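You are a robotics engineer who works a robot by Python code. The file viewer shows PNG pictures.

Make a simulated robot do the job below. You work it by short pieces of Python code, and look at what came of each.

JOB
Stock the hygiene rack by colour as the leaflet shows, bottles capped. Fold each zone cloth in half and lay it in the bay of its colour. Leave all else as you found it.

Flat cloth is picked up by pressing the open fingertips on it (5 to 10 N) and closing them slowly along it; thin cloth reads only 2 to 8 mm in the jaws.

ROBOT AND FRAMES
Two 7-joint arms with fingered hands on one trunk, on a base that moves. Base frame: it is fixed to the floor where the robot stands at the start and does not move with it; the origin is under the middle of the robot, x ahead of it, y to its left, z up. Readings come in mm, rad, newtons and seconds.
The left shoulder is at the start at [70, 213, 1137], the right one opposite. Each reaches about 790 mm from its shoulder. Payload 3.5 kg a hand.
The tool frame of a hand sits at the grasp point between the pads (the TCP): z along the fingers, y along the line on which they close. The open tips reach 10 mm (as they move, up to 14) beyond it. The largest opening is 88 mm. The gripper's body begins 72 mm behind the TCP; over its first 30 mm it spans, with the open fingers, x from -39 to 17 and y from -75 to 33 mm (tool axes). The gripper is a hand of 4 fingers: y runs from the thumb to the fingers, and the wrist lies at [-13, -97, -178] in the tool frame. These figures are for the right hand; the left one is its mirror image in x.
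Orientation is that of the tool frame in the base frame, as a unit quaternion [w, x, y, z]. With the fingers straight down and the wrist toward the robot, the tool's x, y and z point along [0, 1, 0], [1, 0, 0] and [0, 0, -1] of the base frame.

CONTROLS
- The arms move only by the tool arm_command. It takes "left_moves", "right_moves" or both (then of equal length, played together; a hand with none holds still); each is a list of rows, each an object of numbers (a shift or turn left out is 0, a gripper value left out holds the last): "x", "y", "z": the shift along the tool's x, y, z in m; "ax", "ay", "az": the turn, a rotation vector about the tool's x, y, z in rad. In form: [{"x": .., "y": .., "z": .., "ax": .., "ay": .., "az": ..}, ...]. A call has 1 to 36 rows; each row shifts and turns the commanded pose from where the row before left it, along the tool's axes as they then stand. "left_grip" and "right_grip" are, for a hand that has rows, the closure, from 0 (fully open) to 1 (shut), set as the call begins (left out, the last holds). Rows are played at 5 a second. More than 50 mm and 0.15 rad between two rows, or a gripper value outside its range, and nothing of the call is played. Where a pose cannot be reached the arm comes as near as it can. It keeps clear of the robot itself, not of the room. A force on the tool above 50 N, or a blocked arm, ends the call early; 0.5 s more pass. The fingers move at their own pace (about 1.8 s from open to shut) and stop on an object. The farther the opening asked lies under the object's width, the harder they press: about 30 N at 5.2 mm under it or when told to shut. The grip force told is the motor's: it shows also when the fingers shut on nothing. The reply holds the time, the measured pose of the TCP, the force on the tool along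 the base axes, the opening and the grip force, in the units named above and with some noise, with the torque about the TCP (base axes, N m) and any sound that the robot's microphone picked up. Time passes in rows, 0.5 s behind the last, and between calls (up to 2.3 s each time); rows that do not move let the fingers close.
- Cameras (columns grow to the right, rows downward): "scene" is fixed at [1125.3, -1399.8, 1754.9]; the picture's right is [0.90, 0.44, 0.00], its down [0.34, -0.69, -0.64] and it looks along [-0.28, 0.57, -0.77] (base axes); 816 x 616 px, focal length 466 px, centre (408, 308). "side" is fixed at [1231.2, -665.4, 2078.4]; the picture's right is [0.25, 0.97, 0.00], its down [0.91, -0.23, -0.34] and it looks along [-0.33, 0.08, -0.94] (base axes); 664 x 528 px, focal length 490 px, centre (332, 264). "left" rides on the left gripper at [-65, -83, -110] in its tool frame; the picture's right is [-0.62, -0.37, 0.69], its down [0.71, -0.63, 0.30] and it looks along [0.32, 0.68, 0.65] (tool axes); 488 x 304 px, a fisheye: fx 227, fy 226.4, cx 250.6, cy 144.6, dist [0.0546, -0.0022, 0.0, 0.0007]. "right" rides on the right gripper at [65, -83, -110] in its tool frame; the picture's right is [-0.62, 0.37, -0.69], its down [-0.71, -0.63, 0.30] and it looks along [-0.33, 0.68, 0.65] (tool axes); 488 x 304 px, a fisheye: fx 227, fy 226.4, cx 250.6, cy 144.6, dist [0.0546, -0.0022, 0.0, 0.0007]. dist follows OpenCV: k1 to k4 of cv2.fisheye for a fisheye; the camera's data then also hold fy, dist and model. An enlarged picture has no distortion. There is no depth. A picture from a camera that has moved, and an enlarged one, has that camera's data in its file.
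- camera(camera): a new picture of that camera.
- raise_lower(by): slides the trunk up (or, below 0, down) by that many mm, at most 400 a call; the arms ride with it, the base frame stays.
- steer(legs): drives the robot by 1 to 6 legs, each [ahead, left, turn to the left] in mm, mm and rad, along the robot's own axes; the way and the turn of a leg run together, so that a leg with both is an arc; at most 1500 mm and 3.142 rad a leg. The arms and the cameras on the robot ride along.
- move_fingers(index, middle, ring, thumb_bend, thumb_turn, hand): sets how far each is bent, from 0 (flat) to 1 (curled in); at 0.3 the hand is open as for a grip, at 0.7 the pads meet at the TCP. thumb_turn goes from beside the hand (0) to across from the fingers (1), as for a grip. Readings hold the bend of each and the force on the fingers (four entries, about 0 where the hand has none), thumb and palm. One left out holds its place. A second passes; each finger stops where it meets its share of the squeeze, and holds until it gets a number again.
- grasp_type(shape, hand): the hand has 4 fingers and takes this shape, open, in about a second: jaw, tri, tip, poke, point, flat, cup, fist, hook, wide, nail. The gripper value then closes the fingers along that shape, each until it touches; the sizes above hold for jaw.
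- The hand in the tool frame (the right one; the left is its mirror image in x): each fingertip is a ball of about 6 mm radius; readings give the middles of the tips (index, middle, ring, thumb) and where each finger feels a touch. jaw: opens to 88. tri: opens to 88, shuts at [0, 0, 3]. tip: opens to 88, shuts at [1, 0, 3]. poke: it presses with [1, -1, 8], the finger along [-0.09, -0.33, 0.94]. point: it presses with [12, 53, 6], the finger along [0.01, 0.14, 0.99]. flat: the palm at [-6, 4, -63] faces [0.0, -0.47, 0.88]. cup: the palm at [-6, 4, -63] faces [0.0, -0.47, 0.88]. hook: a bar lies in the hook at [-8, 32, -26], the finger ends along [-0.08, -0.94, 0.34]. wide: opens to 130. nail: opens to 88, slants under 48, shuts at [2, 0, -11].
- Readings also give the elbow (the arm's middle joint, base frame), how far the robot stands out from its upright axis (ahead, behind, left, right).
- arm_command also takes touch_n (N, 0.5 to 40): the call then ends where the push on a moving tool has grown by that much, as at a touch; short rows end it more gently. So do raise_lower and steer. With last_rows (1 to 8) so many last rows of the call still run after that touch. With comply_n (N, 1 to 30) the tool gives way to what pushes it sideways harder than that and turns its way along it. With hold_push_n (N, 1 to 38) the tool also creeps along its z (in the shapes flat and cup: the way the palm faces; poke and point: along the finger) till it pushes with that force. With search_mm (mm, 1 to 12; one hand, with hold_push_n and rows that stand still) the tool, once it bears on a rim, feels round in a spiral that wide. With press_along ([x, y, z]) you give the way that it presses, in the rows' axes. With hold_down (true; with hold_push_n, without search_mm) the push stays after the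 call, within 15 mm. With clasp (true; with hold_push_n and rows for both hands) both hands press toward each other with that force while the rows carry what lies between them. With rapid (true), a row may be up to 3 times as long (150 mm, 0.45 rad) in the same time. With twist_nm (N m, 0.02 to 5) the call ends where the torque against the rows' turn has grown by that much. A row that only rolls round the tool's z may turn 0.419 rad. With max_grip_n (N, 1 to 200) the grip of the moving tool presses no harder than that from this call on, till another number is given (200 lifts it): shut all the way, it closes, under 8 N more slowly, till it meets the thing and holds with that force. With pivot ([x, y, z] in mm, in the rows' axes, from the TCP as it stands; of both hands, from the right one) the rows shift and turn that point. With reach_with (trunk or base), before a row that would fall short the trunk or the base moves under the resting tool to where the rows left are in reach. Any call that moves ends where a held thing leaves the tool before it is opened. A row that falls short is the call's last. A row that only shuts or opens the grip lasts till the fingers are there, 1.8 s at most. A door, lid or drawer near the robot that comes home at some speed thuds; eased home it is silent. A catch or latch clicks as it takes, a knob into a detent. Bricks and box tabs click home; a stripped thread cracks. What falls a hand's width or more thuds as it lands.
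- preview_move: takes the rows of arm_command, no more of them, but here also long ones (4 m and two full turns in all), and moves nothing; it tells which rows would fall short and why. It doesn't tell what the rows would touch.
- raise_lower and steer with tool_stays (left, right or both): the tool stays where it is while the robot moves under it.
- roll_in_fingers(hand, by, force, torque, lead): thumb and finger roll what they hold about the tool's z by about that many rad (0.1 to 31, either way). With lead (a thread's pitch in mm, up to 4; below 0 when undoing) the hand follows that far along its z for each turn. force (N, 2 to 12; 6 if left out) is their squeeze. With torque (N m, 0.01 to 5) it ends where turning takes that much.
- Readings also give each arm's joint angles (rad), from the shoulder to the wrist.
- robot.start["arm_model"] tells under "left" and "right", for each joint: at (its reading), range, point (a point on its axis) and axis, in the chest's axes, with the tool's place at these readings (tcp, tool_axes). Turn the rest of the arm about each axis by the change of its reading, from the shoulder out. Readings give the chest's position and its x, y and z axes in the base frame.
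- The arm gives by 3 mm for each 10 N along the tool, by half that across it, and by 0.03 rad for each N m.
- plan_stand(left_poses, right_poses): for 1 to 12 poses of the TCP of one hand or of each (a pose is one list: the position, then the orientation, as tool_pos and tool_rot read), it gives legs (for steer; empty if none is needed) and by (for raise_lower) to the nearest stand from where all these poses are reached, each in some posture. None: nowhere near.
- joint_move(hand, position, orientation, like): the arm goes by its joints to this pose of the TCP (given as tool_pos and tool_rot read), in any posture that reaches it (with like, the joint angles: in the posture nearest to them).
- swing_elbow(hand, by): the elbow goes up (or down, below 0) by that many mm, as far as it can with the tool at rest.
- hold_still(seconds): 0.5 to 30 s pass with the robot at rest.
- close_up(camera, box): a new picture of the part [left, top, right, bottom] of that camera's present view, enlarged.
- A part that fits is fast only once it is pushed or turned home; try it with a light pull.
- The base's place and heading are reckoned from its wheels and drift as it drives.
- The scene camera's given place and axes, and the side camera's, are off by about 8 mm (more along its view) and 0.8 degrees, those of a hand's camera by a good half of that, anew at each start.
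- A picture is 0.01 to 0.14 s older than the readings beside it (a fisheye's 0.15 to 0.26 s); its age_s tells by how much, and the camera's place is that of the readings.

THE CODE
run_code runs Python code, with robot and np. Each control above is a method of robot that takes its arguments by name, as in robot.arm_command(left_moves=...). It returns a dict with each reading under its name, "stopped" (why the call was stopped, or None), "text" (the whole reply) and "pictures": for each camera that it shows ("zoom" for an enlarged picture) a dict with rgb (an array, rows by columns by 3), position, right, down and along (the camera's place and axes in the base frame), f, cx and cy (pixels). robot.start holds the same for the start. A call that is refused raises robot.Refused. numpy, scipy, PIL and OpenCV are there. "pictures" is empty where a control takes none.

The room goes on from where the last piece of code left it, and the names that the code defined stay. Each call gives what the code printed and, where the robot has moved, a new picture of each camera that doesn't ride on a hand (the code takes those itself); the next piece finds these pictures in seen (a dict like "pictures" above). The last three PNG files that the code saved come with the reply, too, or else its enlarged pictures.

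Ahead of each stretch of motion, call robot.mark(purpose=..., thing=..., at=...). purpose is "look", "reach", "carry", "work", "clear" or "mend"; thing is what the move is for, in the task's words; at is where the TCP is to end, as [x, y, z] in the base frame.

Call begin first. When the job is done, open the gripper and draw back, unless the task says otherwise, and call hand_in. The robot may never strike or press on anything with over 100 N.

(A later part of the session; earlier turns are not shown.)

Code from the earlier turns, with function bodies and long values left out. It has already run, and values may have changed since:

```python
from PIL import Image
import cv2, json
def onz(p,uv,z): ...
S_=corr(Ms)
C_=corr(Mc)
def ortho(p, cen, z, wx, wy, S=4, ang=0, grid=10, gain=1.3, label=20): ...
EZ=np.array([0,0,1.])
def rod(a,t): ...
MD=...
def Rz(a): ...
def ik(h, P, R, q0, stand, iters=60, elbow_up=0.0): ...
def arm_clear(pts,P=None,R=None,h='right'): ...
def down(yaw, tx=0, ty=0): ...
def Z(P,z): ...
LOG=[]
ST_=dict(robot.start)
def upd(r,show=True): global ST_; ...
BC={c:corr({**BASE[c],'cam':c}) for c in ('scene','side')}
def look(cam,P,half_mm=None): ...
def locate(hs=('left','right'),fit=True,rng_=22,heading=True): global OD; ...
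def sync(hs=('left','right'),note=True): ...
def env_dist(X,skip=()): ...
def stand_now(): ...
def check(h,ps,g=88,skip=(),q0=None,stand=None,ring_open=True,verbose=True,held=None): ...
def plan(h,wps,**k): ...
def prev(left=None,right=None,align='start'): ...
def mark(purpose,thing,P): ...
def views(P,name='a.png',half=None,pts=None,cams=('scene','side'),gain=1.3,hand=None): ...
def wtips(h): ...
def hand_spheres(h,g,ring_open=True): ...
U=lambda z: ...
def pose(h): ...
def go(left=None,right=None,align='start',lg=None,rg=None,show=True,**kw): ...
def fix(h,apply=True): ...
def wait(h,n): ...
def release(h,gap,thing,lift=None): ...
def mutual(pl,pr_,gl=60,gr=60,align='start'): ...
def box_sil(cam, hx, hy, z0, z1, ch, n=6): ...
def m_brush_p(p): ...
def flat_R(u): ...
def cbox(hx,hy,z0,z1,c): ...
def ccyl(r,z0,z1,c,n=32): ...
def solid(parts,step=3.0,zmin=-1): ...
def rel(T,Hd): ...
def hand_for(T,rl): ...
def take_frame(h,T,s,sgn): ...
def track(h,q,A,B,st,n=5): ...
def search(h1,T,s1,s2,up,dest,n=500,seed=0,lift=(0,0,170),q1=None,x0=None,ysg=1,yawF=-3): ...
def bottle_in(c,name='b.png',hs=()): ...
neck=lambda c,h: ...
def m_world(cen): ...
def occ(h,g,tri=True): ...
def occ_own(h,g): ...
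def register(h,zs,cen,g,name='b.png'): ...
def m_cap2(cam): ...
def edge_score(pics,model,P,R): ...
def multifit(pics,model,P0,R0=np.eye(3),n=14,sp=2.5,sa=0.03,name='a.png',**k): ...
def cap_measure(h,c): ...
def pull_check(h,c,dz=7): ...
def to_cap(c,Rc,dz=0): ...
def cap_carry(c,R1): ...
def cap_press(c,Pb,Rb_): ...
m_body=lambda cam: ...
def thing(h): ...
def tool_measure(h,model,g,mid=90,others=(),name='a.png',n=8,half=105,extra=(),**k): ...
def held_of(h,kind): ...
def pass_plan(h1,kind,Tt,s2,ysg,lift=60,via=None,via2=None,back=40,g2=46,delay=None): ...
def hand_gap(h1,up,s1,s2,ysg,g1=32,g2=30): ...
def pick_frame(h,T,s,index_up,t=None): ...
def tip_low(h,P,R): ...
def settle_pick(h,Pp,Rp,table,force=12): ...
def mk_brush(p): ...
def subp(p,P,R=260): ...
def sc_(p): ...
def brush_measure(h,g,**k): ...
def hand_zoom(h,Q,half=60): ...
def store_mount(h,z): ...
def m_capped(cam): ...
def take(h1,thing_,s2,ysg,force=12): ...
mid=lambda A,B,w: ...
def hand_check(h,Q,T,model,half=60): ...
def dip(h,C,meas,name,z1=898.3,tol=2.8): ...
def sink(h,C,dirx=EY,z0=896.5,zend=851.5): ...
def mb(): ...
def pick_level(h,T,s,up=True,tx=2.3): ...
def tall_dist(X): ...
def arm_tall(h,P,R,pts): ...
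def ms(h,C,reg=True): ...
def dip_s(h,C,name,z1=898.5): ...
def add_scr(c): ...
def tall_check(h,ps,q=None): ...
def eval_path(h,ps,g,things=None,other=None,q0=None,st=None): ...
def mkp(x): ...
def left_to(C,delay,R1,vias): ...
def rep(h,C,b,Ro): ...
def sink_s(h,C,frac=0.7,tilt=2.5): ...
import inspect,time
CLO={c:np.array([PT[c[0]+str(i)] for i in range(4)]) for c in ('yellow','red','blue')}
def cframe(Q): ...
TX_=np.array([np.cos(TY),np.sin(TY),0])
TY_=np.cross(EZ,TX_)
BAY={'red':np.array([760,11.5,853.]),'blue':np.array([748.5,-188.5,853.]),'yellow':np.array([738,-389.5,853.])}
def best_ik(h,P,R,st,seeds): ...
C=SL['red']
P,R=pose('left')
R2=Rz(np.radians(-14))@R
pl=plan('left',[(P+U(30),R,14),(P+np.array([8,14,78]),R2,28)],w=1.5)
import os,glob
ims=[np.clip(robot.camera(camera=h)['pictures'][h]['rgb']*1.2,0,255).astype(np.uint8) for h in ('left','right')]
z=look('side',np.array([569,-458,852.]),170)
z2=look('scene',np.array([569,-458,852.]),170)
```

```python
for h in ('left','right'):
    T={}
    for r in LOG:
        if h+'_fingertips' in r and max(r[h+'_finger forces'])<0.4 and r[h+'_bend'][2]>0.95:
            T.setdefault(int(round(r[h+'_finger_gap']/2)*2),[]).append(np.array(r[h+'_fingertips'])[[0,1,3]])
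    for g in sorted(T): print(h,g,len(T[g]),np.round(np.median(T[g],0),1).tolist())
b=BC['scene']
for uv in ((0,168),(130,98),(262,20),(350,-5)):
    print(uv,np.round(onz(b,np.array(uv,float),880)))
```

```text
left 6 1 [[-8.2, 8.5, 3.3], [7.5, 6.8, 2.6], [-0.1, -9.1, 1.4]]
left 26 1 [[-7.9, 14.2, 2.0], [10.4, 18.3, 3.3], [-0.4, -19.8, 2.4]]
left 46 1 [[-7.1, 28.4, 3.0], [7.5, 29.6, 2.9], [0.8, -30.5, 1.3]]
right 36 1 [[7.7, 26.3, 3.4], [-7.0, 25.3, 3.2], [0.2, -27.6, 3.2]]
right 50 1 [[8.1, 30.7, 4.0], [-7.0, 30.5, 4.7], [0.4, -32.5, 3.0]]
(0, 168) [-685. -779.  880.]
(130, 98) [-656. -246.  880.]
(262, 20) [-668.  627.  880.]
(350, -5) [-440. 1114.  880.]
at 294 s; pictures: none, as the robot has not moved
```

```python
for h in ('left','right'):
    T={}
    for r in LOG:
        if h+'_fingertips' in r and max(r[h+'_finger forces'])<0.6:
            T.setdefault((int(round(r[h+'_finger_gap']/2)*2),round(r[h+'_bend'][2],1)),[]).append(np.array(r[h+'_fingertips'])[[0,1,3]])
    for g in sorted(T): print(h,g,len(T[g]),np.round(np.median(T[g],0),1).tolist())
print(ST_['left_fingertips'],ST_['left_bend'],ST_['right_fingertips'],ST_['right_bend'])
```

```text
left (6, 1.0) 1 [[-8.2, 8.5, 3.3], [7.5, 6.8, 2.6], [-0.1, -9.1, 1.4]]
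left (26, 1.0) 1 [[-7.9, 14.2, 2.0], [10.4, 18.3, 3.3], [-0.4, -19.8, 2.4]]
left (36, 0.9) 2 [[-7.8, 23.9, 3.8], [6.8, 23.6, 2.6], [1.0, -25.2, 1.8]]
left (40, 0.9) 4 [[-6.7, 26.7, 4.0], [7.9, 26.0, 2.4], [-0.1, -25.8, 2.7]]
left (42, 0.9) 1 [[-8.3, 28.0, 3.2], [7.5, 27.8, 3.4], [0.0, -28.7, 2.0]]
left (44, 0.9) 7 [[-6.8, 28.7, 2.7], [8.0, 28.4, 2.6], [0.2, -30.1, 2.3]]
left (46, 0.9) 31 [[-8.2, 28.9, 4.2], [8.2, 29.0, 2.9], [-0.3, -30.0, 2.1]]
left (46, 1.0) 1 [[-7.1, 28.4, 3.0], [7.5, 29.6, 2.9], [0.8, -30.5, 1.3]]
left (52, 0.9) 3 [[-7.9, 31.3, 2.7], [6.9, 33.0, 2.8], [0.6, -34.4, 1.8]]
left (54, 0.9) 2 [[-7.0, 33.1, 2.9], [7.2, 33.0, 3.2], [0.6, -34.0, 1.8]]
left (74, 0.9) 4 [[-6.8, 44.5, 2.4], [6.9, 43.3, 2.9], [0.4, -44.2, 2.3]]
left (76, 0.9) 4 [[-6.8, 43.4, 3.9], [7.9, 43.8, 3.8], [-0.2, -45.0, 1.8]]
left (86, 0.9) 1 [[-6.7, 49.0, 1.9], [6.9, 50.5, 2.7], [0.1, -49.9, 0.5]]
left (88, 0.3) 2 [[-5.0, 49.5, 1.7], [9.2, 50.0, 3.2], [0.1, -49.9, 0.5]]
right (0, 0.9) 2 [[7.7, 4.9, 4.0], [-7.0, 4.4, 3.3], [-0.4, -7.0, 3.2]]
right (36, 1.0) 1 [[7.7, 26.3, 3.4], [-7.0, 25.3, 3.2], [0.2, -27.6, 3.2]]
right (40, 0.9) 13 [[7.7, 26.3, 3.4], [-7.0, 27.2, 3.9], [0.2, -27.6, 3.2]]
right (46, 0.9) 25 [[7.1, 28.8, 3.4], [-6.9, 29.1, 2.8], [0.3, -30.5, 2.9]]
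right (48, 0.9) 2 [[6.5, 30.5, 4.2], [-6.9, 29.3, 2.3], [-0.3, -31.2, 3.2]]
right (50, 0.9) 3 [[8.1, 30.7, 4.0], [-7.0, 30.5, 4.7], [0.4, -32.5, 3.0]]
right (50, 1.0) 1 [[8.1, 30.7, 4.0], [-7.0, 30.5, 4.7], [0.4, -32.5, 3.0]]
right (68, 0.9) 2 [[7.6, 39.7, 4.1], [-8.0, 40.1, 3.2], [-0.1, -42.2, 2.1]]
right (74, 0.9) 17 [[7.3, 41.6, 3.9], [-6.7, 42.9, 3.7], [0.4, -44.1, 2.8]]
right (76, 0.9) 6 [[7.1, 43.2, 3.0], [-6.9, 44.3, 3.4], [0.3, -44.7, 2.8]]
right (86, 0.9) 1 [[6.8, 49.4, 2.2], [-6.8, 50.0, 3.4], [0.0, -49.8, 0.6]]
right (88, 0.3) 6 [[5.1, 48.4, 2.3], [-9.1, 50.5, 2.6], [0.0, -49.8, 0.6]]
[[-8.4, 29.2, 2.8], [8.9, 29.6, 2.7], [21.4, -6.1, -47.8], [0.4, -30.0, 2.3]] [0.49, 0.49, 0.95, 0.5, 1.0] [[7.0, 28.8, 4.0], [-7.1, 29.1, 3.9], [-20.7, -6.1, -46.5], [0.9, -29.5, 3.4]] [0.49, 0.48, 0.95, 0.48, 1.0]
at 294 s; pictures: none, as the robot has not moved
```

```python
def unit(v): v=np.array(v,float); return v/np.linalg.norm(v)
def cframe(Q):
    C=Q.mean(0); ex=Q[1]-Q[0]+Q[2]-Q[3]; ex[2]=0; ex=unit(ex); return C,ex,np.cross(EZ,ex)
DG=75.
def pair(C,ex,lean=0,d=DG):
    # both TCP poses on a line through C along ex; lean>0 leans the hands toward +y
    a=np.degrees(np.arctan2(ex[1],ex[0])); B=rod(ex,-np.radians(lean))
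    return {'left':(C+ex*d,B@down(a-90)),'right':(C-ex*d,B@down(a+90))}
def lay_pts(c,sg,off=150):
    M=BAY[c]+TX_*off   # bay middle line
    S=lambda s,hgt:Z(M+sg*TY_*(s-97.5),853+hgt)
    return [(S(-30,135),0),(S(0,115),0),(S(45,90),5*sg),(S(95,45),15*sg),(S(138,24),22*sg)]
QS={'left':np.array([1.8,0.4,1.1,1.7,0.5,-0.3,-1.7]),'right':np.array([1.8,0.4,1.1,1.7,0.5,-0.3,-1.7])}
def ev(seq,st):
    out=[]
    for h in ('left','right'):
        q=QS[h]; em=0; lim=9; q2=9; q4=9; q4m=0
        for pp in seq:
            q,e,pts=ik(h,*pp[h],q,st,iters=80); em=max(em,e); lim=min(lim,np.min(np.abs(q[:,None]-MD[h]['rng']))); q2=min(q2,q[1]); q4=min(q4,q[3]); q4m=max(q4m,q[3])
        out.append('%s e%.0f lim%.2f q2 %.2f q4 %.2f-%.2f'%(h[0],em,lim,q2,q4,q4m))
    return ' | '.join(out)
edge=lambda y:451+(y-259)*(81/1499)
for c,sg in (('blue',1),('red',1),('yellow',-1)):
    seq=[pair(P,TX_,l) for P,l in lay_pts(c,sg)]; M=BAY[c]+TX_*150
    for zc in (1267,1190):
        for hd in (-0.056,-0.25):
            for dy in ((0,-60) if c!='red' else (-120,-160)):
                y=M[1]+25+dy-(hd+0.056)*300; st=(edge(y)-15,y,hd,zc); print(c,np.round(st,2).tolist(),ev(seq,st))
```

```text
blue [412.75, -171.35, -0.06, 1267.0] l e0 lim0.18 q2 -0.22 q4 0.63-0.89 | r e0 lim0.38 q2 -0.02 q4 1.47-1.96
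blue [409.5, -231.35, -0.06, 1267.0] l e0 lim0.40 q2 0.00 q4 0.72-1.02 | r e0 lim0.18 q2 -0.22 q4 1.26-1.95
blue [415.89, -113.15, -0.25, 1267.0] l e0 lim0.37 q2 -0.03 q4 0.82-1.12 | r e0 lim0.29 q2 -0.11 q4 1.40-1.75
blue [412.65, -173.15, -0.25, 1267.0] l e0 lim0.59 q2 0.18 q4 1.08-1.24 | r e0 lim0.10 q2 -0.30 q4 1.23-1.78
blue [412.75, -171.35, -0.06, 1190.0] l e0 lim0.22 q2 -0.19 q4 0.72-1.08 | r e0 lim0.42 q2 0.02 q4 1.61-2.01
blue [409.5, -231.35, -0.06, 1190.0] l e0 lim0.43 q2 0.03 q4 0.97-1.14 | r e0 lim0.23 q2 -0.18 q4 1.41-2.00
blue [415.89, -113.15, -0.25, 1190.0] l e0 lim0.39 q2 -0.01 q4 0.89-1.30 | r e0 lim0.33 q2 -0.07 q4 1.54-1.81
blue [412.65, -173.15, -0.25, 1190.0] l e0 lim0.61 q2 0.21 q4 1.14-1.37 | r e0 lim0.15 q2 -0.25 q4 1.38-1.83
red [417.07, -91.35, -0.06, 1267.0] l e0 lim0.56 q2 0.17 q4 0.60-1.08 | r e5 lim0.03 q2 -0.37 q4 0.77-1.89
red [414.91, -131.35, -0.06, 1267.0] l e0 lim0.38 q2 0.27 q4 0.41-1.12 | r e43 lim0.03 q2 -0.37 q4 0.81-1.83
red [420.21, -33.15, -0.25, 1267.0] l e0 lim0.77 q2 0.36 q4 1.05-1.32 | r e18 lim0.03 q2 -0.37 q4 0.87-1.75
red [418.05, -73.15, -0.25, 1267.0] l e0 lim0.87 q2 0.47 q4 1.00-1.35 | r e79 lim0.03 q2 -0.37 q4 0.95-1.72
red [417.07, -91.35, -0.06, 1190.0] l e0 lim0.60 q2 0.20 q4 0.95-1.19 | r e0 lim0.03 q2 -0.37 q4 1.09-1.94
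red [414.91, -131.35, -0.06, 1190.0] l e0 lim0.70 q2 0.30 q4 0.86-1.20 | r e48 lim0.03 q2 -0.37 q4 0.88-1.88
red [420.21, -33.15, -0.25, 1190.0] l e0 lim0.79 q2 0.39 q4 1.28-1.42 | r e10 lim0.03 q2 -0.37 q4 1.03-1.81
red [418.05, -73.15, -0.25, 1190.0] l e0 lim0.87 q2 0.49 q4 1.24-1.45 | r e110 lim0.03 q2 -0.37 q4 0.94-1.77
yellow [401.88, -372.35, -0.06, 1267.0] l e0 lim0.03 q2 -0.37 q4 0.39-1.17 | r e0 lim0.50 q2 0.09 q4 1.61-1.75
yellow [398.64, -432.35, -0.06, 1267.0] l e0 lim0.23 q2 -0.17 q4 0.62-1.14 | r e0 lim0.30 q2 -0.10 q4 1.41-1.65
yellow [405.03, -314.15, -0.25, 1267.0] l e0 lim0.18 q2 -0.22 q4 0.51-1.42 | r e0 lim0.42 q2 0.01 q4 1.45-1.64
yellow [401.79, -374.15, -0.25, 1267.0] l e0 lim0.44 q2 0.03 q4 0.87-1.42 | r e0 lim0.23 q2 -0.17 q4 1.39-1.55
yellow [401.88, -372.35, -0.06, 1190.0] l e0 lim0.09 q2 -0.31 q4 0.57-1.22 | r e0 lim0.53 q2 0.13 q4 1.66-1.88
yellow [398.64, -432.35, -0.06, 1190.0] l e0 lim0.31 q2 -0.09 q4 0.85-1.20 | r e0 lim0.33 q2 -0.07 q4 1.46-1.81
yellow [405.03, -314.15, -0.25, 1190.0] l e0 lim0.28 q2 -0.12 q4 0.78-1.47 | r e0 lim0.45 q2 0.05 q4 1.61-1.74
yellow [401.79, -374.15, -0.25, 1190.0] l e0 lim0.50 q2 0.10 q4 1.05-1.46 | r e0 lim0.26 q2 -0.14 q4 1.44-1.68
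at 294 s; pictures: none, as the robot has not moved
```

```python
print(robot.start['stands out'],type(S_),S_['rgb'].shape if isinstance(S_,dict) else None)
im=ortho(C_,(100,0),200,1100,1100,S=0.8,grid=50,label=100,gain=2.2); im2=ortho(S_,(100,0),200,1100,1100,S=0.8,grid=50,label=100,gain=2.2)
Image.fromarray(np.hstack([im,im2])).save('a.png')
ims=[np.clip(robot.start['pictures'][h]['rgb']*1.6,0,255).astype(np.uint8) for h in ('left','right') if h in robot.start['pictures']]
if ims: Image.fromarray(cv2.resize(np.hstack(ims),None,fx=1.6,fy=1.6,interpolation=cv2.INTER_CUBIC)).save('b.png')
```

```text
[625.0, 265.0, 270.0, 485.0] <class 'dict'> (2940, 3984, 3)
at 294 s; pictures: a.png, b.png
```

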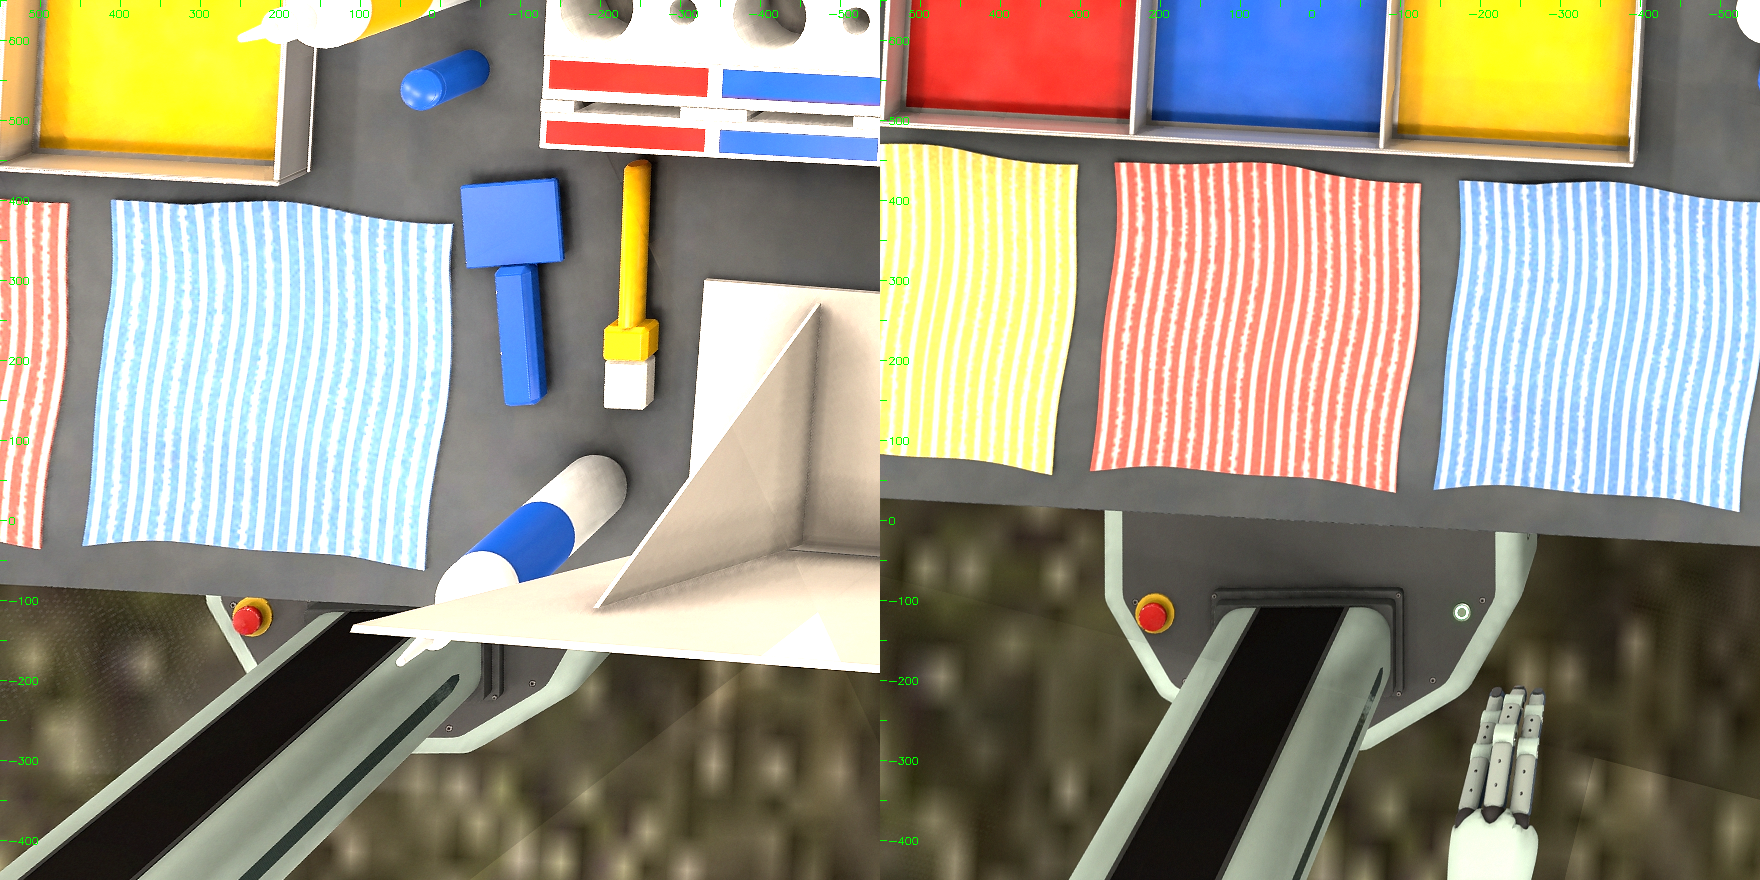

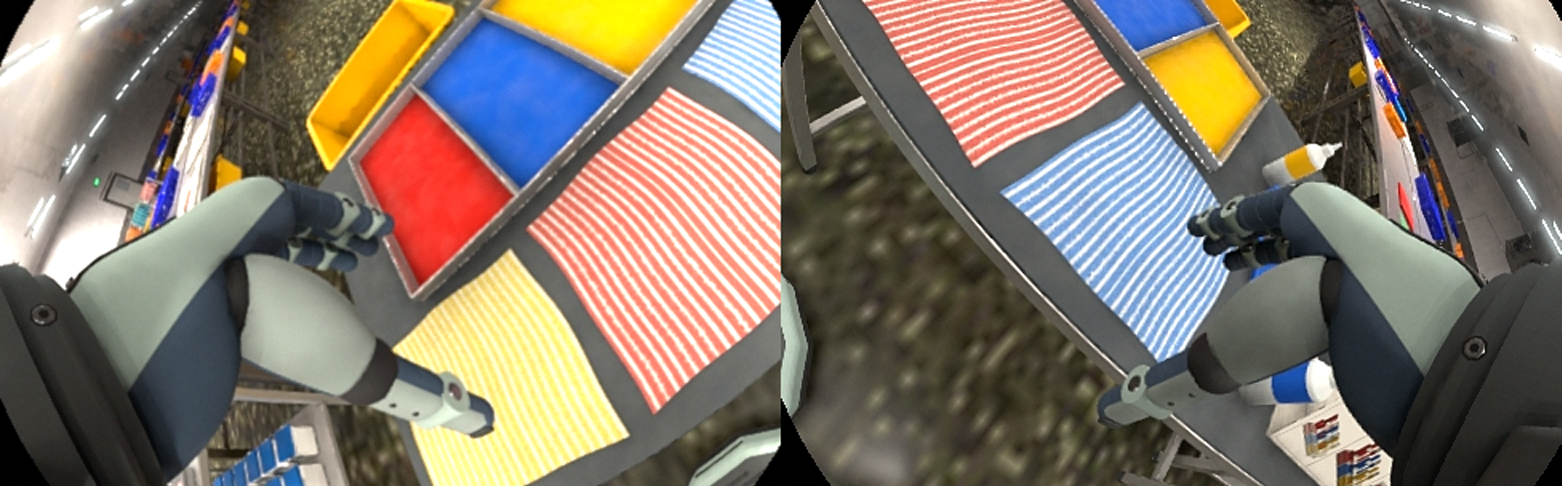

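```python
def pair(C,ex,lean=0,d=DG,far='left'):
    a=np.degrees(np.arctan2(ex[1],ex[0])); B=rod(ex,-np.radians(lean)); s=1 if far=='left' else -1
    return {'left':(C+ex*d*s,B@down(a-90)),'right':(C-ex*d*s,B@down(a+90))}
def sc(seq,st):
    m=9; det=[]
    for h in ('left','right'):
        q=QS[h]; em=0; q2=9; q4=9; lim=9
        for pp in seq:
            q,e,pts=ik(h,*pp[h],q,st,iters=40); em=max(em,e); q2=min(q2,q[1]); q4=min(q4,q[3]); lim=min(lim,np.min(np.abs(q[:,None]-MD[h]['rng'])))
        m=min(m,q2+0.3,(q4-0.5)*0.6,lim-0.05,1-em/2); det.append((round(q2,2),round(q4,2)))
    return m,det
t0=time.time()
for c in ('red',):
  M=BAY[c]+TX_*150
  for far in ('left','right'):
    for sg in (1,-1):
        seq=[pair(P,TX_,l,far=far) for P,l in lay_pts(c,sg)][1::1]; res=[]
        for zc in (1190,1110):
            for hd in (-0.15,-0.05,0.05,0.15,0.25,0.35,0.5):
                for (x,y) in ((420,-115),(420,-170),(370,-100)):
                    st=(x,y,hd,zc); m,det=sc(seq,st); res.append((round(m,2),st,[tuple(map(float,d)) for d in det]))
        res.sort(key=lambda r:-r[0]); print(c,far,sg,res[:3])
print(time.time()-t0)
```

```text
red left 1 [(np.float64(0.12), (420, -115, 0.15, 1110), [(-0.06, 0.69), (-0.14, 1.39)]), (np.float64(0.02), (420, -115, 0.05, 1110), [(0.14, 0.93), (-0.28, 1.26)]), (np.float64(-0.02), (420, -115, 0.05, 1190), [(0.14, 0.72), (-0.32, 1.18)])]
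red left -1 [(np.float64(0.2), (420, -115, 0.05, 1110), [(-0.03, 0.94), (-0.1, 1.37)]), (np.float64(0.19), (420, -115, 0.05, 1190), [(-0.05, 0.87), (-0.11, 1.38)]), (np.float64(0.07), (420, -115, 0.15, 1110), [(-0.23, 0.72), (0.04, 1.49)])]
red right 1 [(np.float64(0.22), (420, -115, 0.35, 1110), [(0.11, 1.49), (-0.02, 0.87)]), (np.float64(0.21), (420, -170, 0.5, 1110), [(0.02, 1.19), (0.05, 0.86)]), (np.float64(0.2), (420, -115, 0.5, 1110), [(-0.1, 1.29), (0.28, 1.15)])]
red right -1 [(np.float64(0.23), (420, -115, 0.35, 1110), [(-0.07, 1.52), (0.18, 1.03)]), (np.float64(0.2), (420, -115, 0.25, 1190), [(0.02, 1.58), (-0.01, 0.84)]), (np.float64(0.19), (420, -115, 0.25, 1110), [(0.06, 1.63), (-0.02, 0.82)])]
17.507370233535767
at 294 s; pictures: none, as the robot has not moved
```

```python
def stand_for(C,xr,yr,hd,zc): 
    p=C-Rz(hd)@np.array([xr,yr,0]); return (p[0],p[1],hd,zc)
def leg_to(st):
    s0=stand_now(); d=Rz(-s0[2])@np.array([st[0]-s0[0],st[1]-s0[1],0]); return [float(d[0]),float(d[1]),float(st[2]-s0[2])]
def ride(P,R,s0,s1):
    B=Rz(s1[2]-s0[2]); return B@(P-np.array([s0[0],s0[1],s0[3]]))+np.array([s1[0],s1[1],s1[3]]),B@R
Cc,ex,ey=cframe(CLO['blue']); print(Cc,np.degrees(np.arctan2(ex[1],ex[0])))
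for yr in (0,30,60,90):
    st=stand_for(Cc,455,yr,-0.056,1190); print(yr,np.round(st,2),sc([pair(Z(Cc,z),ex) for z in (862,930,1000)],st))
for c in ('blue','yellow'):
    M=BAY[c]+TX_*150; seq=[pair(P,TX_,l) for P,l in lay_pts(c,-1)]; res=[]
    for hd in (-0.25,-0.15,-0.056,0.05):
        for dy in (60,30,0,-30,-60,-90):
            y=M[1]+dy; st=(edge(y)-15,y,hd,1190); m,det=sc(seq,st); res.append((round(float(m),2),np.round(st,2).tolist(),[tuple(map(float,d)) for d in det]))
    res.sort(key=lambda r:-r[0]); print(c,res[:6])
s0=stand_now(); st=stand_for(Cc,455,40,-0.056,1190); print(leg_to(st))
for h in ('left','right'):
    P,R=pose(h); q=np.array(ST_[h+'_joint angles']); c_,r_=hand_spheres(h,46,False); o=[]
    for s in [tuple(np.array(s0)+(np.array(st[:3]+(s0[3],))-np.array(s0))*t) for t in np.linspace(0,1,9)]+[st]:
        P1,R1=ride(P,R,s0,s); q1,e,pts=ik(h,P1,R1,q,s); o.append((int(arm_clear(pts)),int(min((v-r_).min() for v in env_dist(P1+c_@R1.T).values()))))
    print(h,o)
```

```text
[ 569.4 -458.2  852.2] -4.7155420409928945
0 [ 115.1 -432.8   -0.1 1190. ] (np.float64(0.38016466930090625), [(np.float64(0.23), np.float64(1.19)), (np.float64(0.49), np.float64(1.95))])
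30 [ 113.4 -462.7   -0.1 1190. ] (np.float64(0.4293223782050311), [(np.float64(0.3), np.float64(1.23)), (np.float64(0.4), np.float64(1.91))])
60 [ 111.7 -492.7   -0.1 1190. ] (np.float64(0.45906676561802534), [(np.float64(0.37), np.float64(1.27)), (np.float64(0.3), np.float64(1.85))])
90 [ 110.  -522.6   -0.1 1190. ] (np.float64(0.46991176066740015), [(np.float64(0.44), np.float64(1.28)), (np.float64(0.21), np.float64(1.78))])
blue [(0.24, [414.64, -136.35, -0.25, 1190.0], [(-0.03, 0.91), (-0.02, 1.55)]), (0.22, [411.39, -196.35, -0.15, 1190.0], [(-0.02, 0.94), (-0.08, 1.48)]), (0.19, [413.02, -166.35, -0.25, 1190.0], [(0.08, 1.03), (-0.11, 1.46)]), (0.19, [409.77, -226.35, -0.06, 1190.0], [(-0.11, 0.84), (-0.05, 1.48)]), (0.18, [413.02, -166.35, -0.15, 1190.0], [(-0.12, 0.82), (0.02, 1.58)]), (0.15, [406.53, -286.35, 0.05, 1190.0], [(-0.15, 0.76), (-0.12, 1.36)])]
yellow [(0.24, [403.78, -337.35, -0.25, 1190.0], [(-0.03, 0.9), (-0.02, 1.55)]), (0.22, [400.53, -397.35, -0.15, 1190.0], [(-0.02, 0.94), (-0.08, 1.48)]), (0.19, [402.15, -367.35, -0.25, 1190.0], [(0.07, 1.03), (-0.11, 1.46)]), (0.19, [398.91, -427.35, -0.06, 1190.0], [(-0.11, 0.84), (-0.05, 1.48)]), (0.18, [402.15, -367.35, -0.15, 1190.0], [(-0.12, 0.81), (0.02, 1.57)]), (0.15, [395.67, -487.35, 0.05, 1190.0], [(-0.15, 0.76), (-0.12, 1.36)])]
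[-257.2200531487788, 356.1453249509478, 0.0002362501559362018]
left [(131, 52), (134, 60), (152, 90), (183, 125), (221, 168), (265, 216), (311, 221), (360, 221), (410, 221), (397, 144)]
right [(122, 146), (127, 143), (132, 146), (138, 147), (143, 123), (139, 109), (135, 119), (123, 125), (124, 130), (53, 90)]
at 294 s; pictures: none, as the robot has not moved
```

```python
st=stand_for(Cc,455,75,-0.056,1190); L=leg_to(st); print(L)
mark('reach','blue cloth',Z(Cc+ex*DG,862))
r=upd(robot.steer(legs=[L])); sync(); print(stand_now())
HB={'left':np.zeros(3),'right':np.zeros(3)}
locate(); locate(rng_=12); print(stand_now())
for h in ('left','right'): print(h,pose(h)[0])
```

```text
[-257.2117843933979, 321.1453259276951, 0.0002362501559362018]
t 297.1 stopped: None
  l [553.8, -408.3, 1078.2] F [0.3, 0.3, 0.0] gap 45.8 grip 0.0 ff [0.1, 0.1, 0.0, 0.0, 0.0, 0.0] q [2.292, 0.583, 0.934, 2.316, 0.956, 0.342, -0.175]
  r [580.9, -617.8, 1203.8] F [-0.9, -0.7, 1.2] gap 46.4 grip 0.0 ff [0.0, 0.1, 0.2, 0.0, 0.1, 0.1] q [1.785, 0.417, 1.115, 0.93, 0.415, -1.691, -0.518]
(np.float64(109.5601085564757), np.float64(-507.6512788358586), np.float64(-0.06523625015593619), np.float64(1268.0216101556616))
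left [('side', 0.98, np.float64(1.0)), ('scene', 0.94, np.float64(0.77))] seen-expected [1.  1.8 0.3] gap 0.07
right [('side', 0.93, np.float64(0.48))] one view, level shift [-0.6  0.8 -0. ]
OD [6.3 1.9 0.6 1. ] res px [-0.2  0.4 -0.1 -0.1  0.3 -0.2]
left [('side', 0.97, np.float64(1.0)), ('scene', 0.95, np.float64(0.77))] seen-expected [-0.1  0.1  0. ] gap 0.09
right [('side', 0.94, np.float64(0.48))] one view, level shift [-0.  0.  0.]
OD [6.4 1.9 0.6 1.3] res px [-0.1  0.3 -0.2 -0.2  0.1 -0.1]
(np.float64(110.01942410185261), np.float64(-503.6097284634622), np.float64(-0.07067745115349675), np.float64(1268.4104206376185))
left [ 559.5 -406.3 1078.7]
right [ 587.2 -615.8 1203.7]
at 297 s; pictures: scene, side, 1006_zoom.png, 1007_zoom.png, 1008_zoom.png
```

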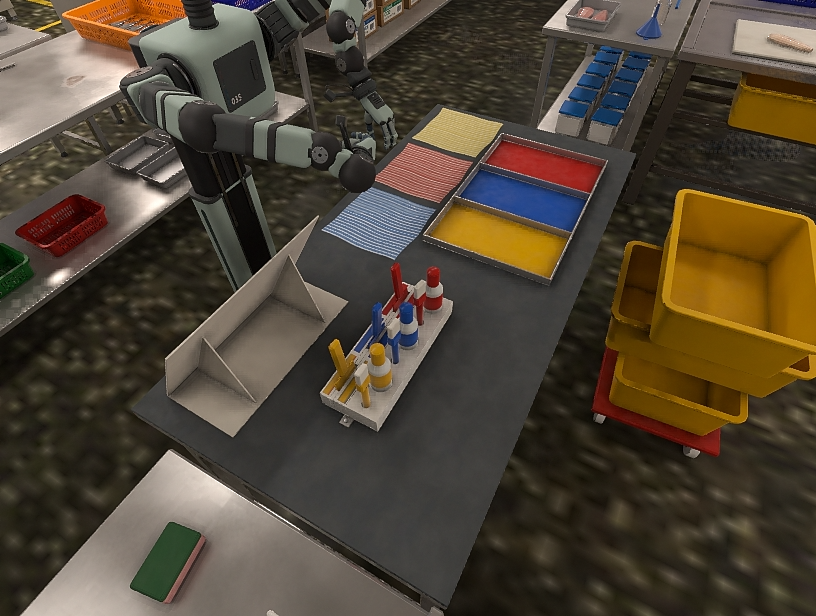

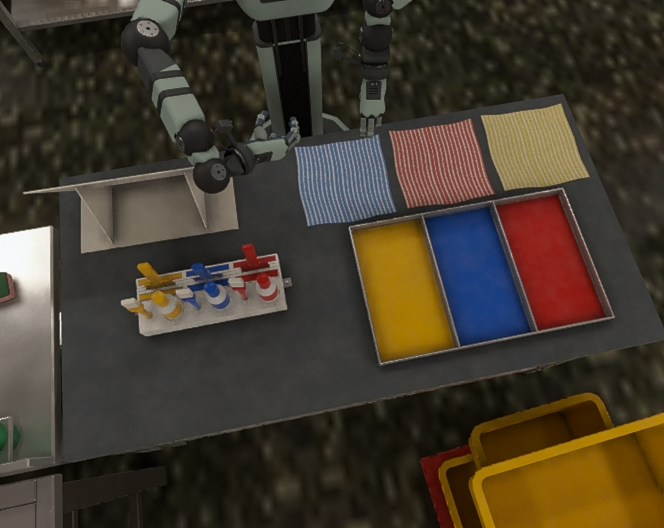

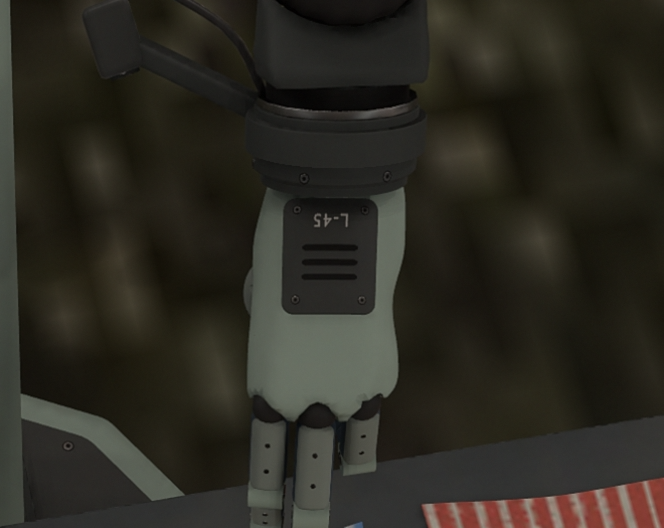

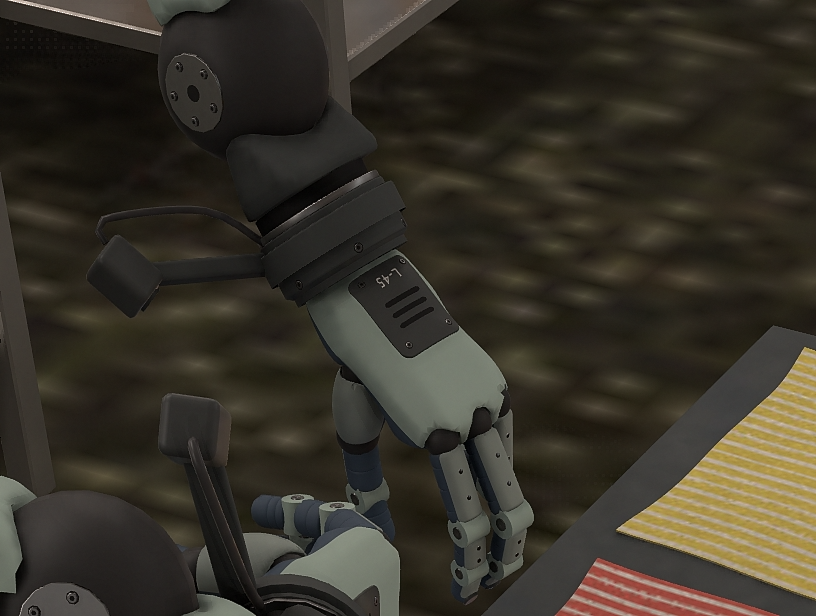

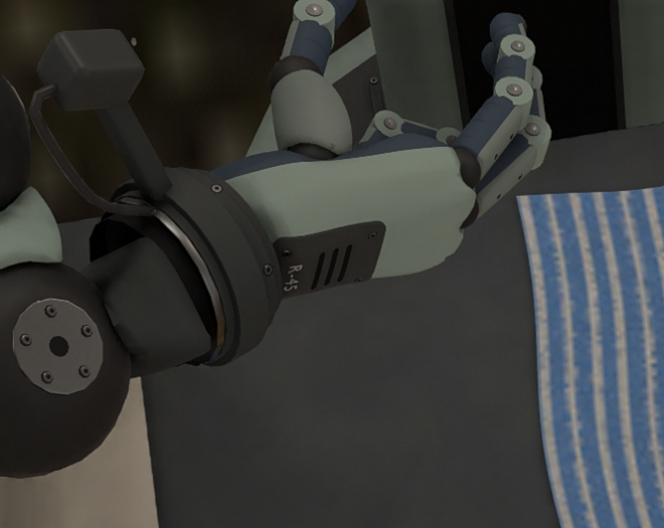

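```python
G=pair(Z(Cc-1.5*ey,962),ex)
def lev(R,a=0.8): return R@rod(np.array([1.,0,0]),np.radians(a))
# which sign lowers the thumb?
print((lev(G['left'][1])@np.array([0,-30,2.5]))[2],(lev(G['left'][1])@np.array([0,30,3.4]))[2])
pl=plan('left',[(G['left'][0]+U(20),mid(pose('left')[1],G['left'][1],0.92),30),(G['left'][0],G['left'][1],20)],w=2.5)
pr=plan('right',[(G['right'][0]+np.array([0,-15,45]),mid(pose('right')[1],G['right'][1],0.9),35),(G['right'][0],G['right'][1],22)],w=2.5)
print(len(pl),len(pr))
check('left',pl,g=46,ring_open=False); check('right',pr,g=46,ring_open=False); mutual(pl,pr,46,46)
print(eval_path('left',pl,46),eval_path('right',pr,46))
r=prev(pl,pr)
```

```text
-2.080890899848902 -3.8185339918059924
14 15
left 14 rows; ik err 0.1 arm-stand 332 lim 0.22 {} q end [1.78, 0.39, 0.81, 1.34, 0.28, -0.62, -1.86]
right 15 rows; ik err 0.1 arm-stand 104 lim 0.32 {} q end [1.92, 0.1, 0.77, 1.86, 0.11, -0.05, -1.39]
hand to hand (37, 8)
{'e': np.float64(0.09953122770906461), 'q2': np.float64(0.39217328678673885), 'q4': np.float64(2.294969007164457), 'stand': np.float64(331.55743673819387), 'tall': np.float64(276.0642046398389), 'thing': 1000000000.0, 'lim': np.float64(0.21830099283554283), 'dq': np.float64(5.348716062125305), 'q': array([ 1.8,  0.4,  0.8,  1.3,  0.3, -0.6, -1.9])} {'e': np.float64(0.056173145260187796), 'q2': np.float64(0.09974061769436747), 'q4': np.float64(1.87305810158049), 'stand': np.float64(104.21070878671478), 'tall': np.float64(219.65849518254316), 'thing': 1000000000.0, 'lim': np.float64(0.3155288648559278), 'dq': np.float64(4.84386465283724), 'q': array([ 1.9,  0.1,  0.8,  1.9,  0.1, -0. , -1.4])}
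preview: every row is in reach
left
at 297 s; pictures: scene, side
```

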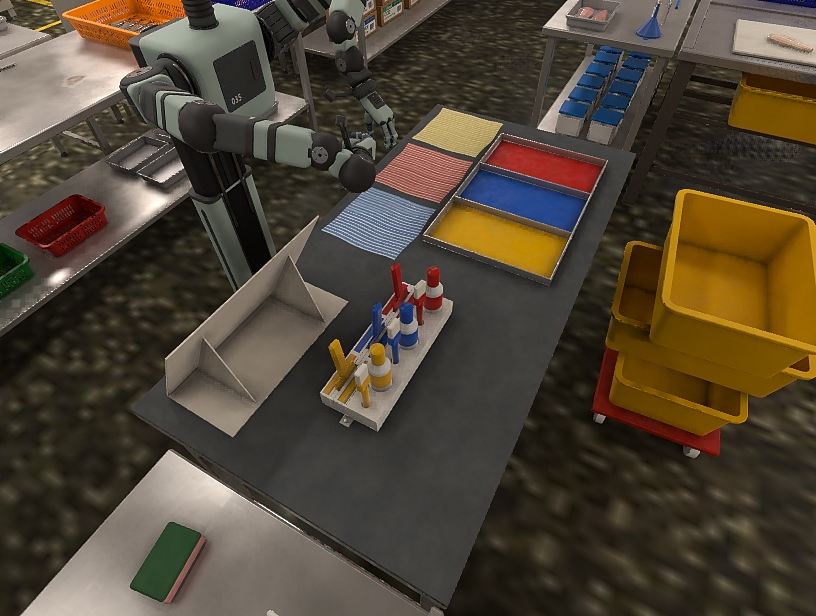

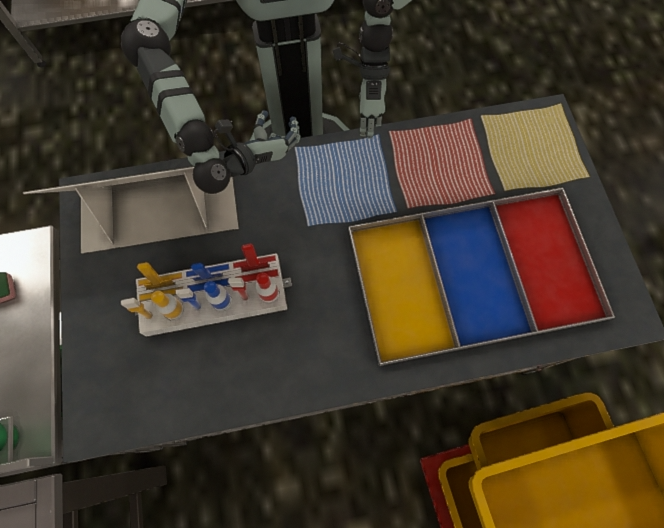

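```python
LEV={'left':-0.9,'right':-0.6}
def gpair(C,ex,lean=0,d=DG):
    G=pair(C,ex,lean,d); return {h:(G[h][0],lev(G[h][1],LEV[h])) for h in G}
G=gpair(Z(Cc-1.5*ey,962),ex)
pl=plan('left',[(G['left'][0]+U(20),mid(pose('left')[1],G['left'][1],0.92),30),(G['left'][0],G['left'][1],20)],w=2.5)
pr=plan('right',[(G['right'][0]+np.array([5,-60,85]),mid(pose('right')[1],G['right'][1],0.8),32),(G['right'][0],G['right'][1],24)],w=2.5)
m=mutual(pl,pr,46,46); check('right',pr,g=46,ring_open=False); r=prev(pl,pr)
if m>40 and r['text'].startswith('every row'):
    mark('reach','blue cloth',Z(G['left'][0],862)); go(left=pl,right=pr)
    r=upd(robot.raise_lower(by=-78)); sync()
    for h in ('left','right'): print(h,pose(h)[0])
    locate(fit=False,rng_=12)
    views(Z(Cc,900),'a.png',170)
```

```text
hand to hand (58, 7)
right 17 rows; ik err 0.1 arm-stand 104 lim 0.31 {} q end [1.92, 0.11, 0.78, 1.86, 0.11, -0.04, -1.4]
preview: every row is in reach
left 
t 301.6 stopped: None {}
   left at [ 643.2 -465.3  962. ] off [-2.3  1.8 -0.1] 0.41 deg F [-0.3, -0.1, -0.8] gap 45.8 ff [0.1, 0.0, 0.1, 0.0, 0.0, 0.1] elbow [ 473.9 -217.9 1311. ] q [1.789, 0.407, 0.798, 1.361, 0.246, -0.62, -1.847]
   right at [ 493.6 -453.3  962.5] off [-2.4  0.8  1.5] 0.27 deg F [0.0, -0.7, 0.3] gap 46.4 ff [0.0, 0.1, 0.0, 0.1, 0.1, 0.1] elbow [ 441.9 -750.9 1352.5] q [1.93, 0.117, 0.778, 1.888, 0.115, -0.028, -1.398]
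t 303.1 stopped: None
  l [636.7, -466.8, 883.3] F [0.2, -1.5, 0.2] gap 45.8 grip 0.1 ff [0.0, 0.0, 0.0, 0.1, 0.1, 0.1] q [1.785, 0.408, 0.803, 1.358, 0.253, -0.621, -1.852]
  r [485.1, -454.4, 885.7] F [0.1, 0.1, 0.5] gap 46.4 grip 0.0 ff [0.1, 0.0, 0.0, 0.0, 0.1, 0.1] q [1.925, 0.124, 0.792, 1.89, 0.131, -0.028, -1.403]
left [ 643.1 -463.7  885.1]
right [ 491.2 -452.7  886.4]
left [('side', 0.97, np.float64(0.76)), ('scene', 0.91, np.float64(0.89))] seen-expected [ 0.6 -0.8  0.1] gap 0.03
right [('side', 0.93, np.float64(0.57))] one view, level shift [-0.5 -0.9 -0. ]
at 303 s; pictures: scene, side, a.png
```

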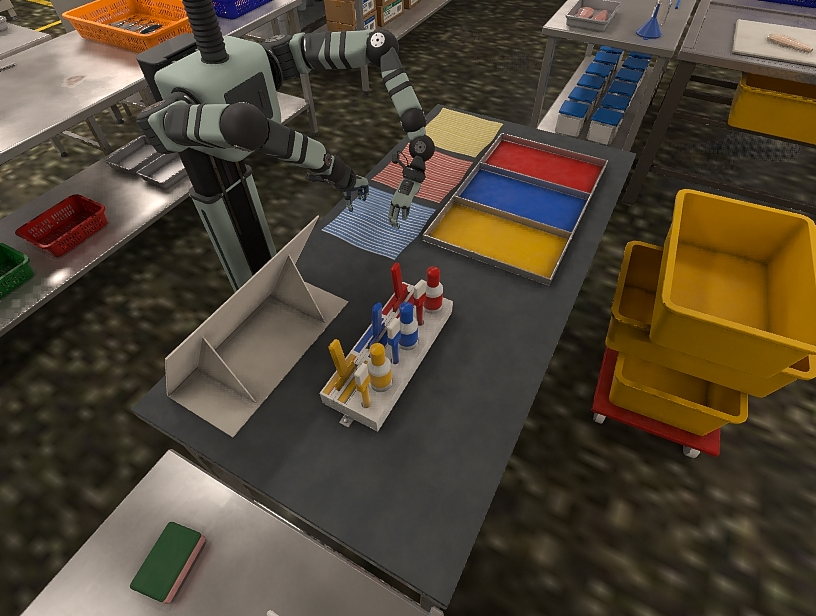

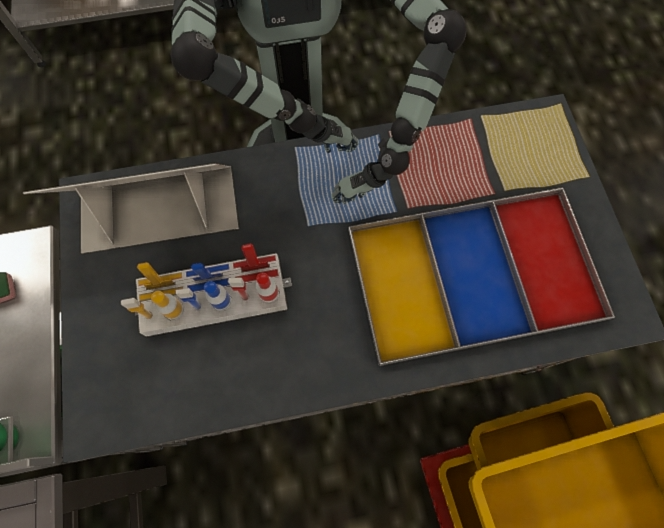

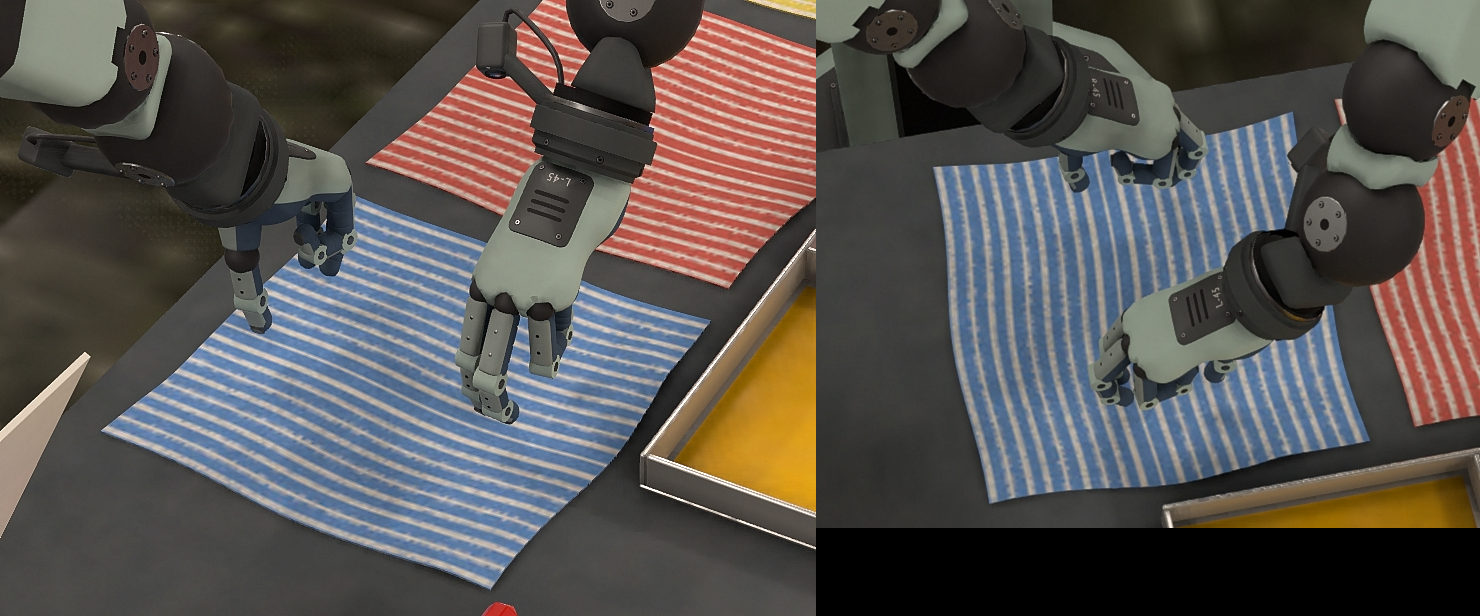

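```python
fix('left'); fix('right')
G=gpair(Z(Cc-1.5*ey,865.5),ex)
pl=plan('left',[(G['left'][0],G['left'][1],9)],w=1); pr=plan('right',[(G['right'][0],G['right'][1],9)],w=1)
mark('reach','blue cloth',Z(G['left'][0],862)); go(left=pl,right=pr)
r=go(left=wait('left',6),right=wait('right',6),hold_push_n=7)
print(r['text'][:1500])
for h in ('left','right'): print(h,np.round(wtips(h),1).tolist() if 'wtips' in globals() else '')
views(Z(Cc,870),'a.png',150)
```

```text
left plate [('side', 0.96), ('scene', 0.91)] seen-expected [ 0.6 -0.8  0.1] total bias [ 0.6 -0.8  0.1]
right plate [('side', 0.93)] seen-expected [-0.4 -1.   0.1] total bias [-0.4 -1.   0.1]
t 304.2 stopped: None {}
   left at [ 643.7 -466.   865.2] off [-0.7 -0.2 -1. ] 0.22 deg F [-0.4, 0.3, 0.4] gap 45.8 ff [0.0, 0.0, 0.1, 0.1, 0.1, 0.0] elbow [ 478.8 -223.6 1218.1] q [1.74, 0.384, 0.791, 1.321, 0.234, -0.613, -1.859]
   right at [ 494.8 -453.5  864.9] off [ 1.   0.1 -1.7] 0.22 deg F [0.5, 0.6, 0.6] gap 46.4 ff [0.0, 0.1, 0.1, 0.0, 0.0, 0.1] elbow [ 449.1 -748.7 1256.2] q [1.866, 0.105, 0.764, 1.836, 0.106, -0.023, -1.438]
t 305.9 stopped: None {}
   left at [ 644.1 -466.1  860.6] off [ 0.3 -0.1 -4.5] 0.46 deg F [-0.4, -0.3, 7.5] gap 46.3 ff [0.0, 0.1, 0.1, 0.1, 0.0, 0.0] elbow [ 477.8 -223.1 1215.2] q [1.733, 0.374, 0.785, 1.307, 0.229, -0.609, -1.861]
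   right at [ 496.6 -452.8  860.1] off [ 1.7  0.7 -4.8] 0.23 deg F [0.7, -0.1, 4.7] gap 45.8 ff [0.0, 0.0, 0.1, 0.1, 0.0, 0.0] elbow [ 449.6 -747.6 1250.8] q [1.855, 0.098, 0.759, 1.824, 0.101, -0.019, -1.443]
time: 305.9
left_tool_pos: [637.9, -467.8, 859.6]
left_tool_rot: [0.005, 0.999, -0.042, 0.002]
left_ft_force: [-0.4, -0.3, 7.5]
left_mean force: [-0.26, 0.15, 5.56]
left_ft_torque: [0.17, -0.03, 0.05]
left_finger_gap: 46.3
left_grip_force: 0.0
left_shape: tri
left_bend: [0.49, 0.49, 0.95, 0.5, 1.0]
left_finger forces: [0.0, 0.1, 0.1, 0.1, 0.0, 0.0]
left_fingertips: [[-8.4, 29.2, 2.8], [7.1, 29.0, 2.5], [21.4, -6.1, -47.8], [0.4, -30.0, 2.3]]
left_joint angles: [1.733, 0.374, 0.785, 1.307, 0.229, -0.609, -1.861]
left_elbow: [472.3, -225.0, 1214.6]
right_tool_pos: [490.9, -454.2, 859.1]
right_tool_rot: [0.002, 0.04, 0.999, 0.004]
right_ft_force: [0.7, -0.1, 4.7]
right_mean force: [-0.07, 0.03, 5.58]
right_ft_torque: [-0.08, -0.02, 0.0]
right_finger_gap: 45.8
right_grip_force: 0.1
right_shape: tri
right_bend: [0.49, 0.49, 0.95, 0.5, 1.0]
right_finger forces: [0.0, 0.0, 0.1, 0.1, 0.0, 0.0]
right_fingertips: [[7.9, 29.2, 3.8], [-7.2, 28.3, 3.1], [-20.7, -6.1, -46.5], [0.4, -29.4, 2.1]]
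right_joint angles: [1.855, 0.098, 0.759, 1.824, 0.101, -0.019, -1.443]
right_elbow: [443.4, -749.4, 1250.2]
left joints allow a turn about the tool's z of: [1.222, -1.222]
right joints allow a turn about the tool's z of: [1.745, -1.396]
trunk travel left (down, up): [-753.0, 87.0]
robot x, y, heading: [99.8, -504.9, -0.072]
stands out: [595.0, 265.0, 380.0, 288.0]
chest position: [102.1, -501.3, 1190.4]
chest axes: [[0.9976, -0.0691, -0.0024], [0.0691, 0.9976, -0.0004], [0.0024, 0.0003, 1.0]]
left [[633.3, -494.5, 858.1], [648.8, -495.6, 858.4], [665.7, -461.3, 908.4], [646.9, -436.3, 858.0]]
right [[491.0, -423.0, 856.5], [506.0, -425.1, 857.2], [516.5, -460.9, 906.6], [493.8, -482.1, 857.7]]
at 306 s; pictures: scene, side, a.png
```

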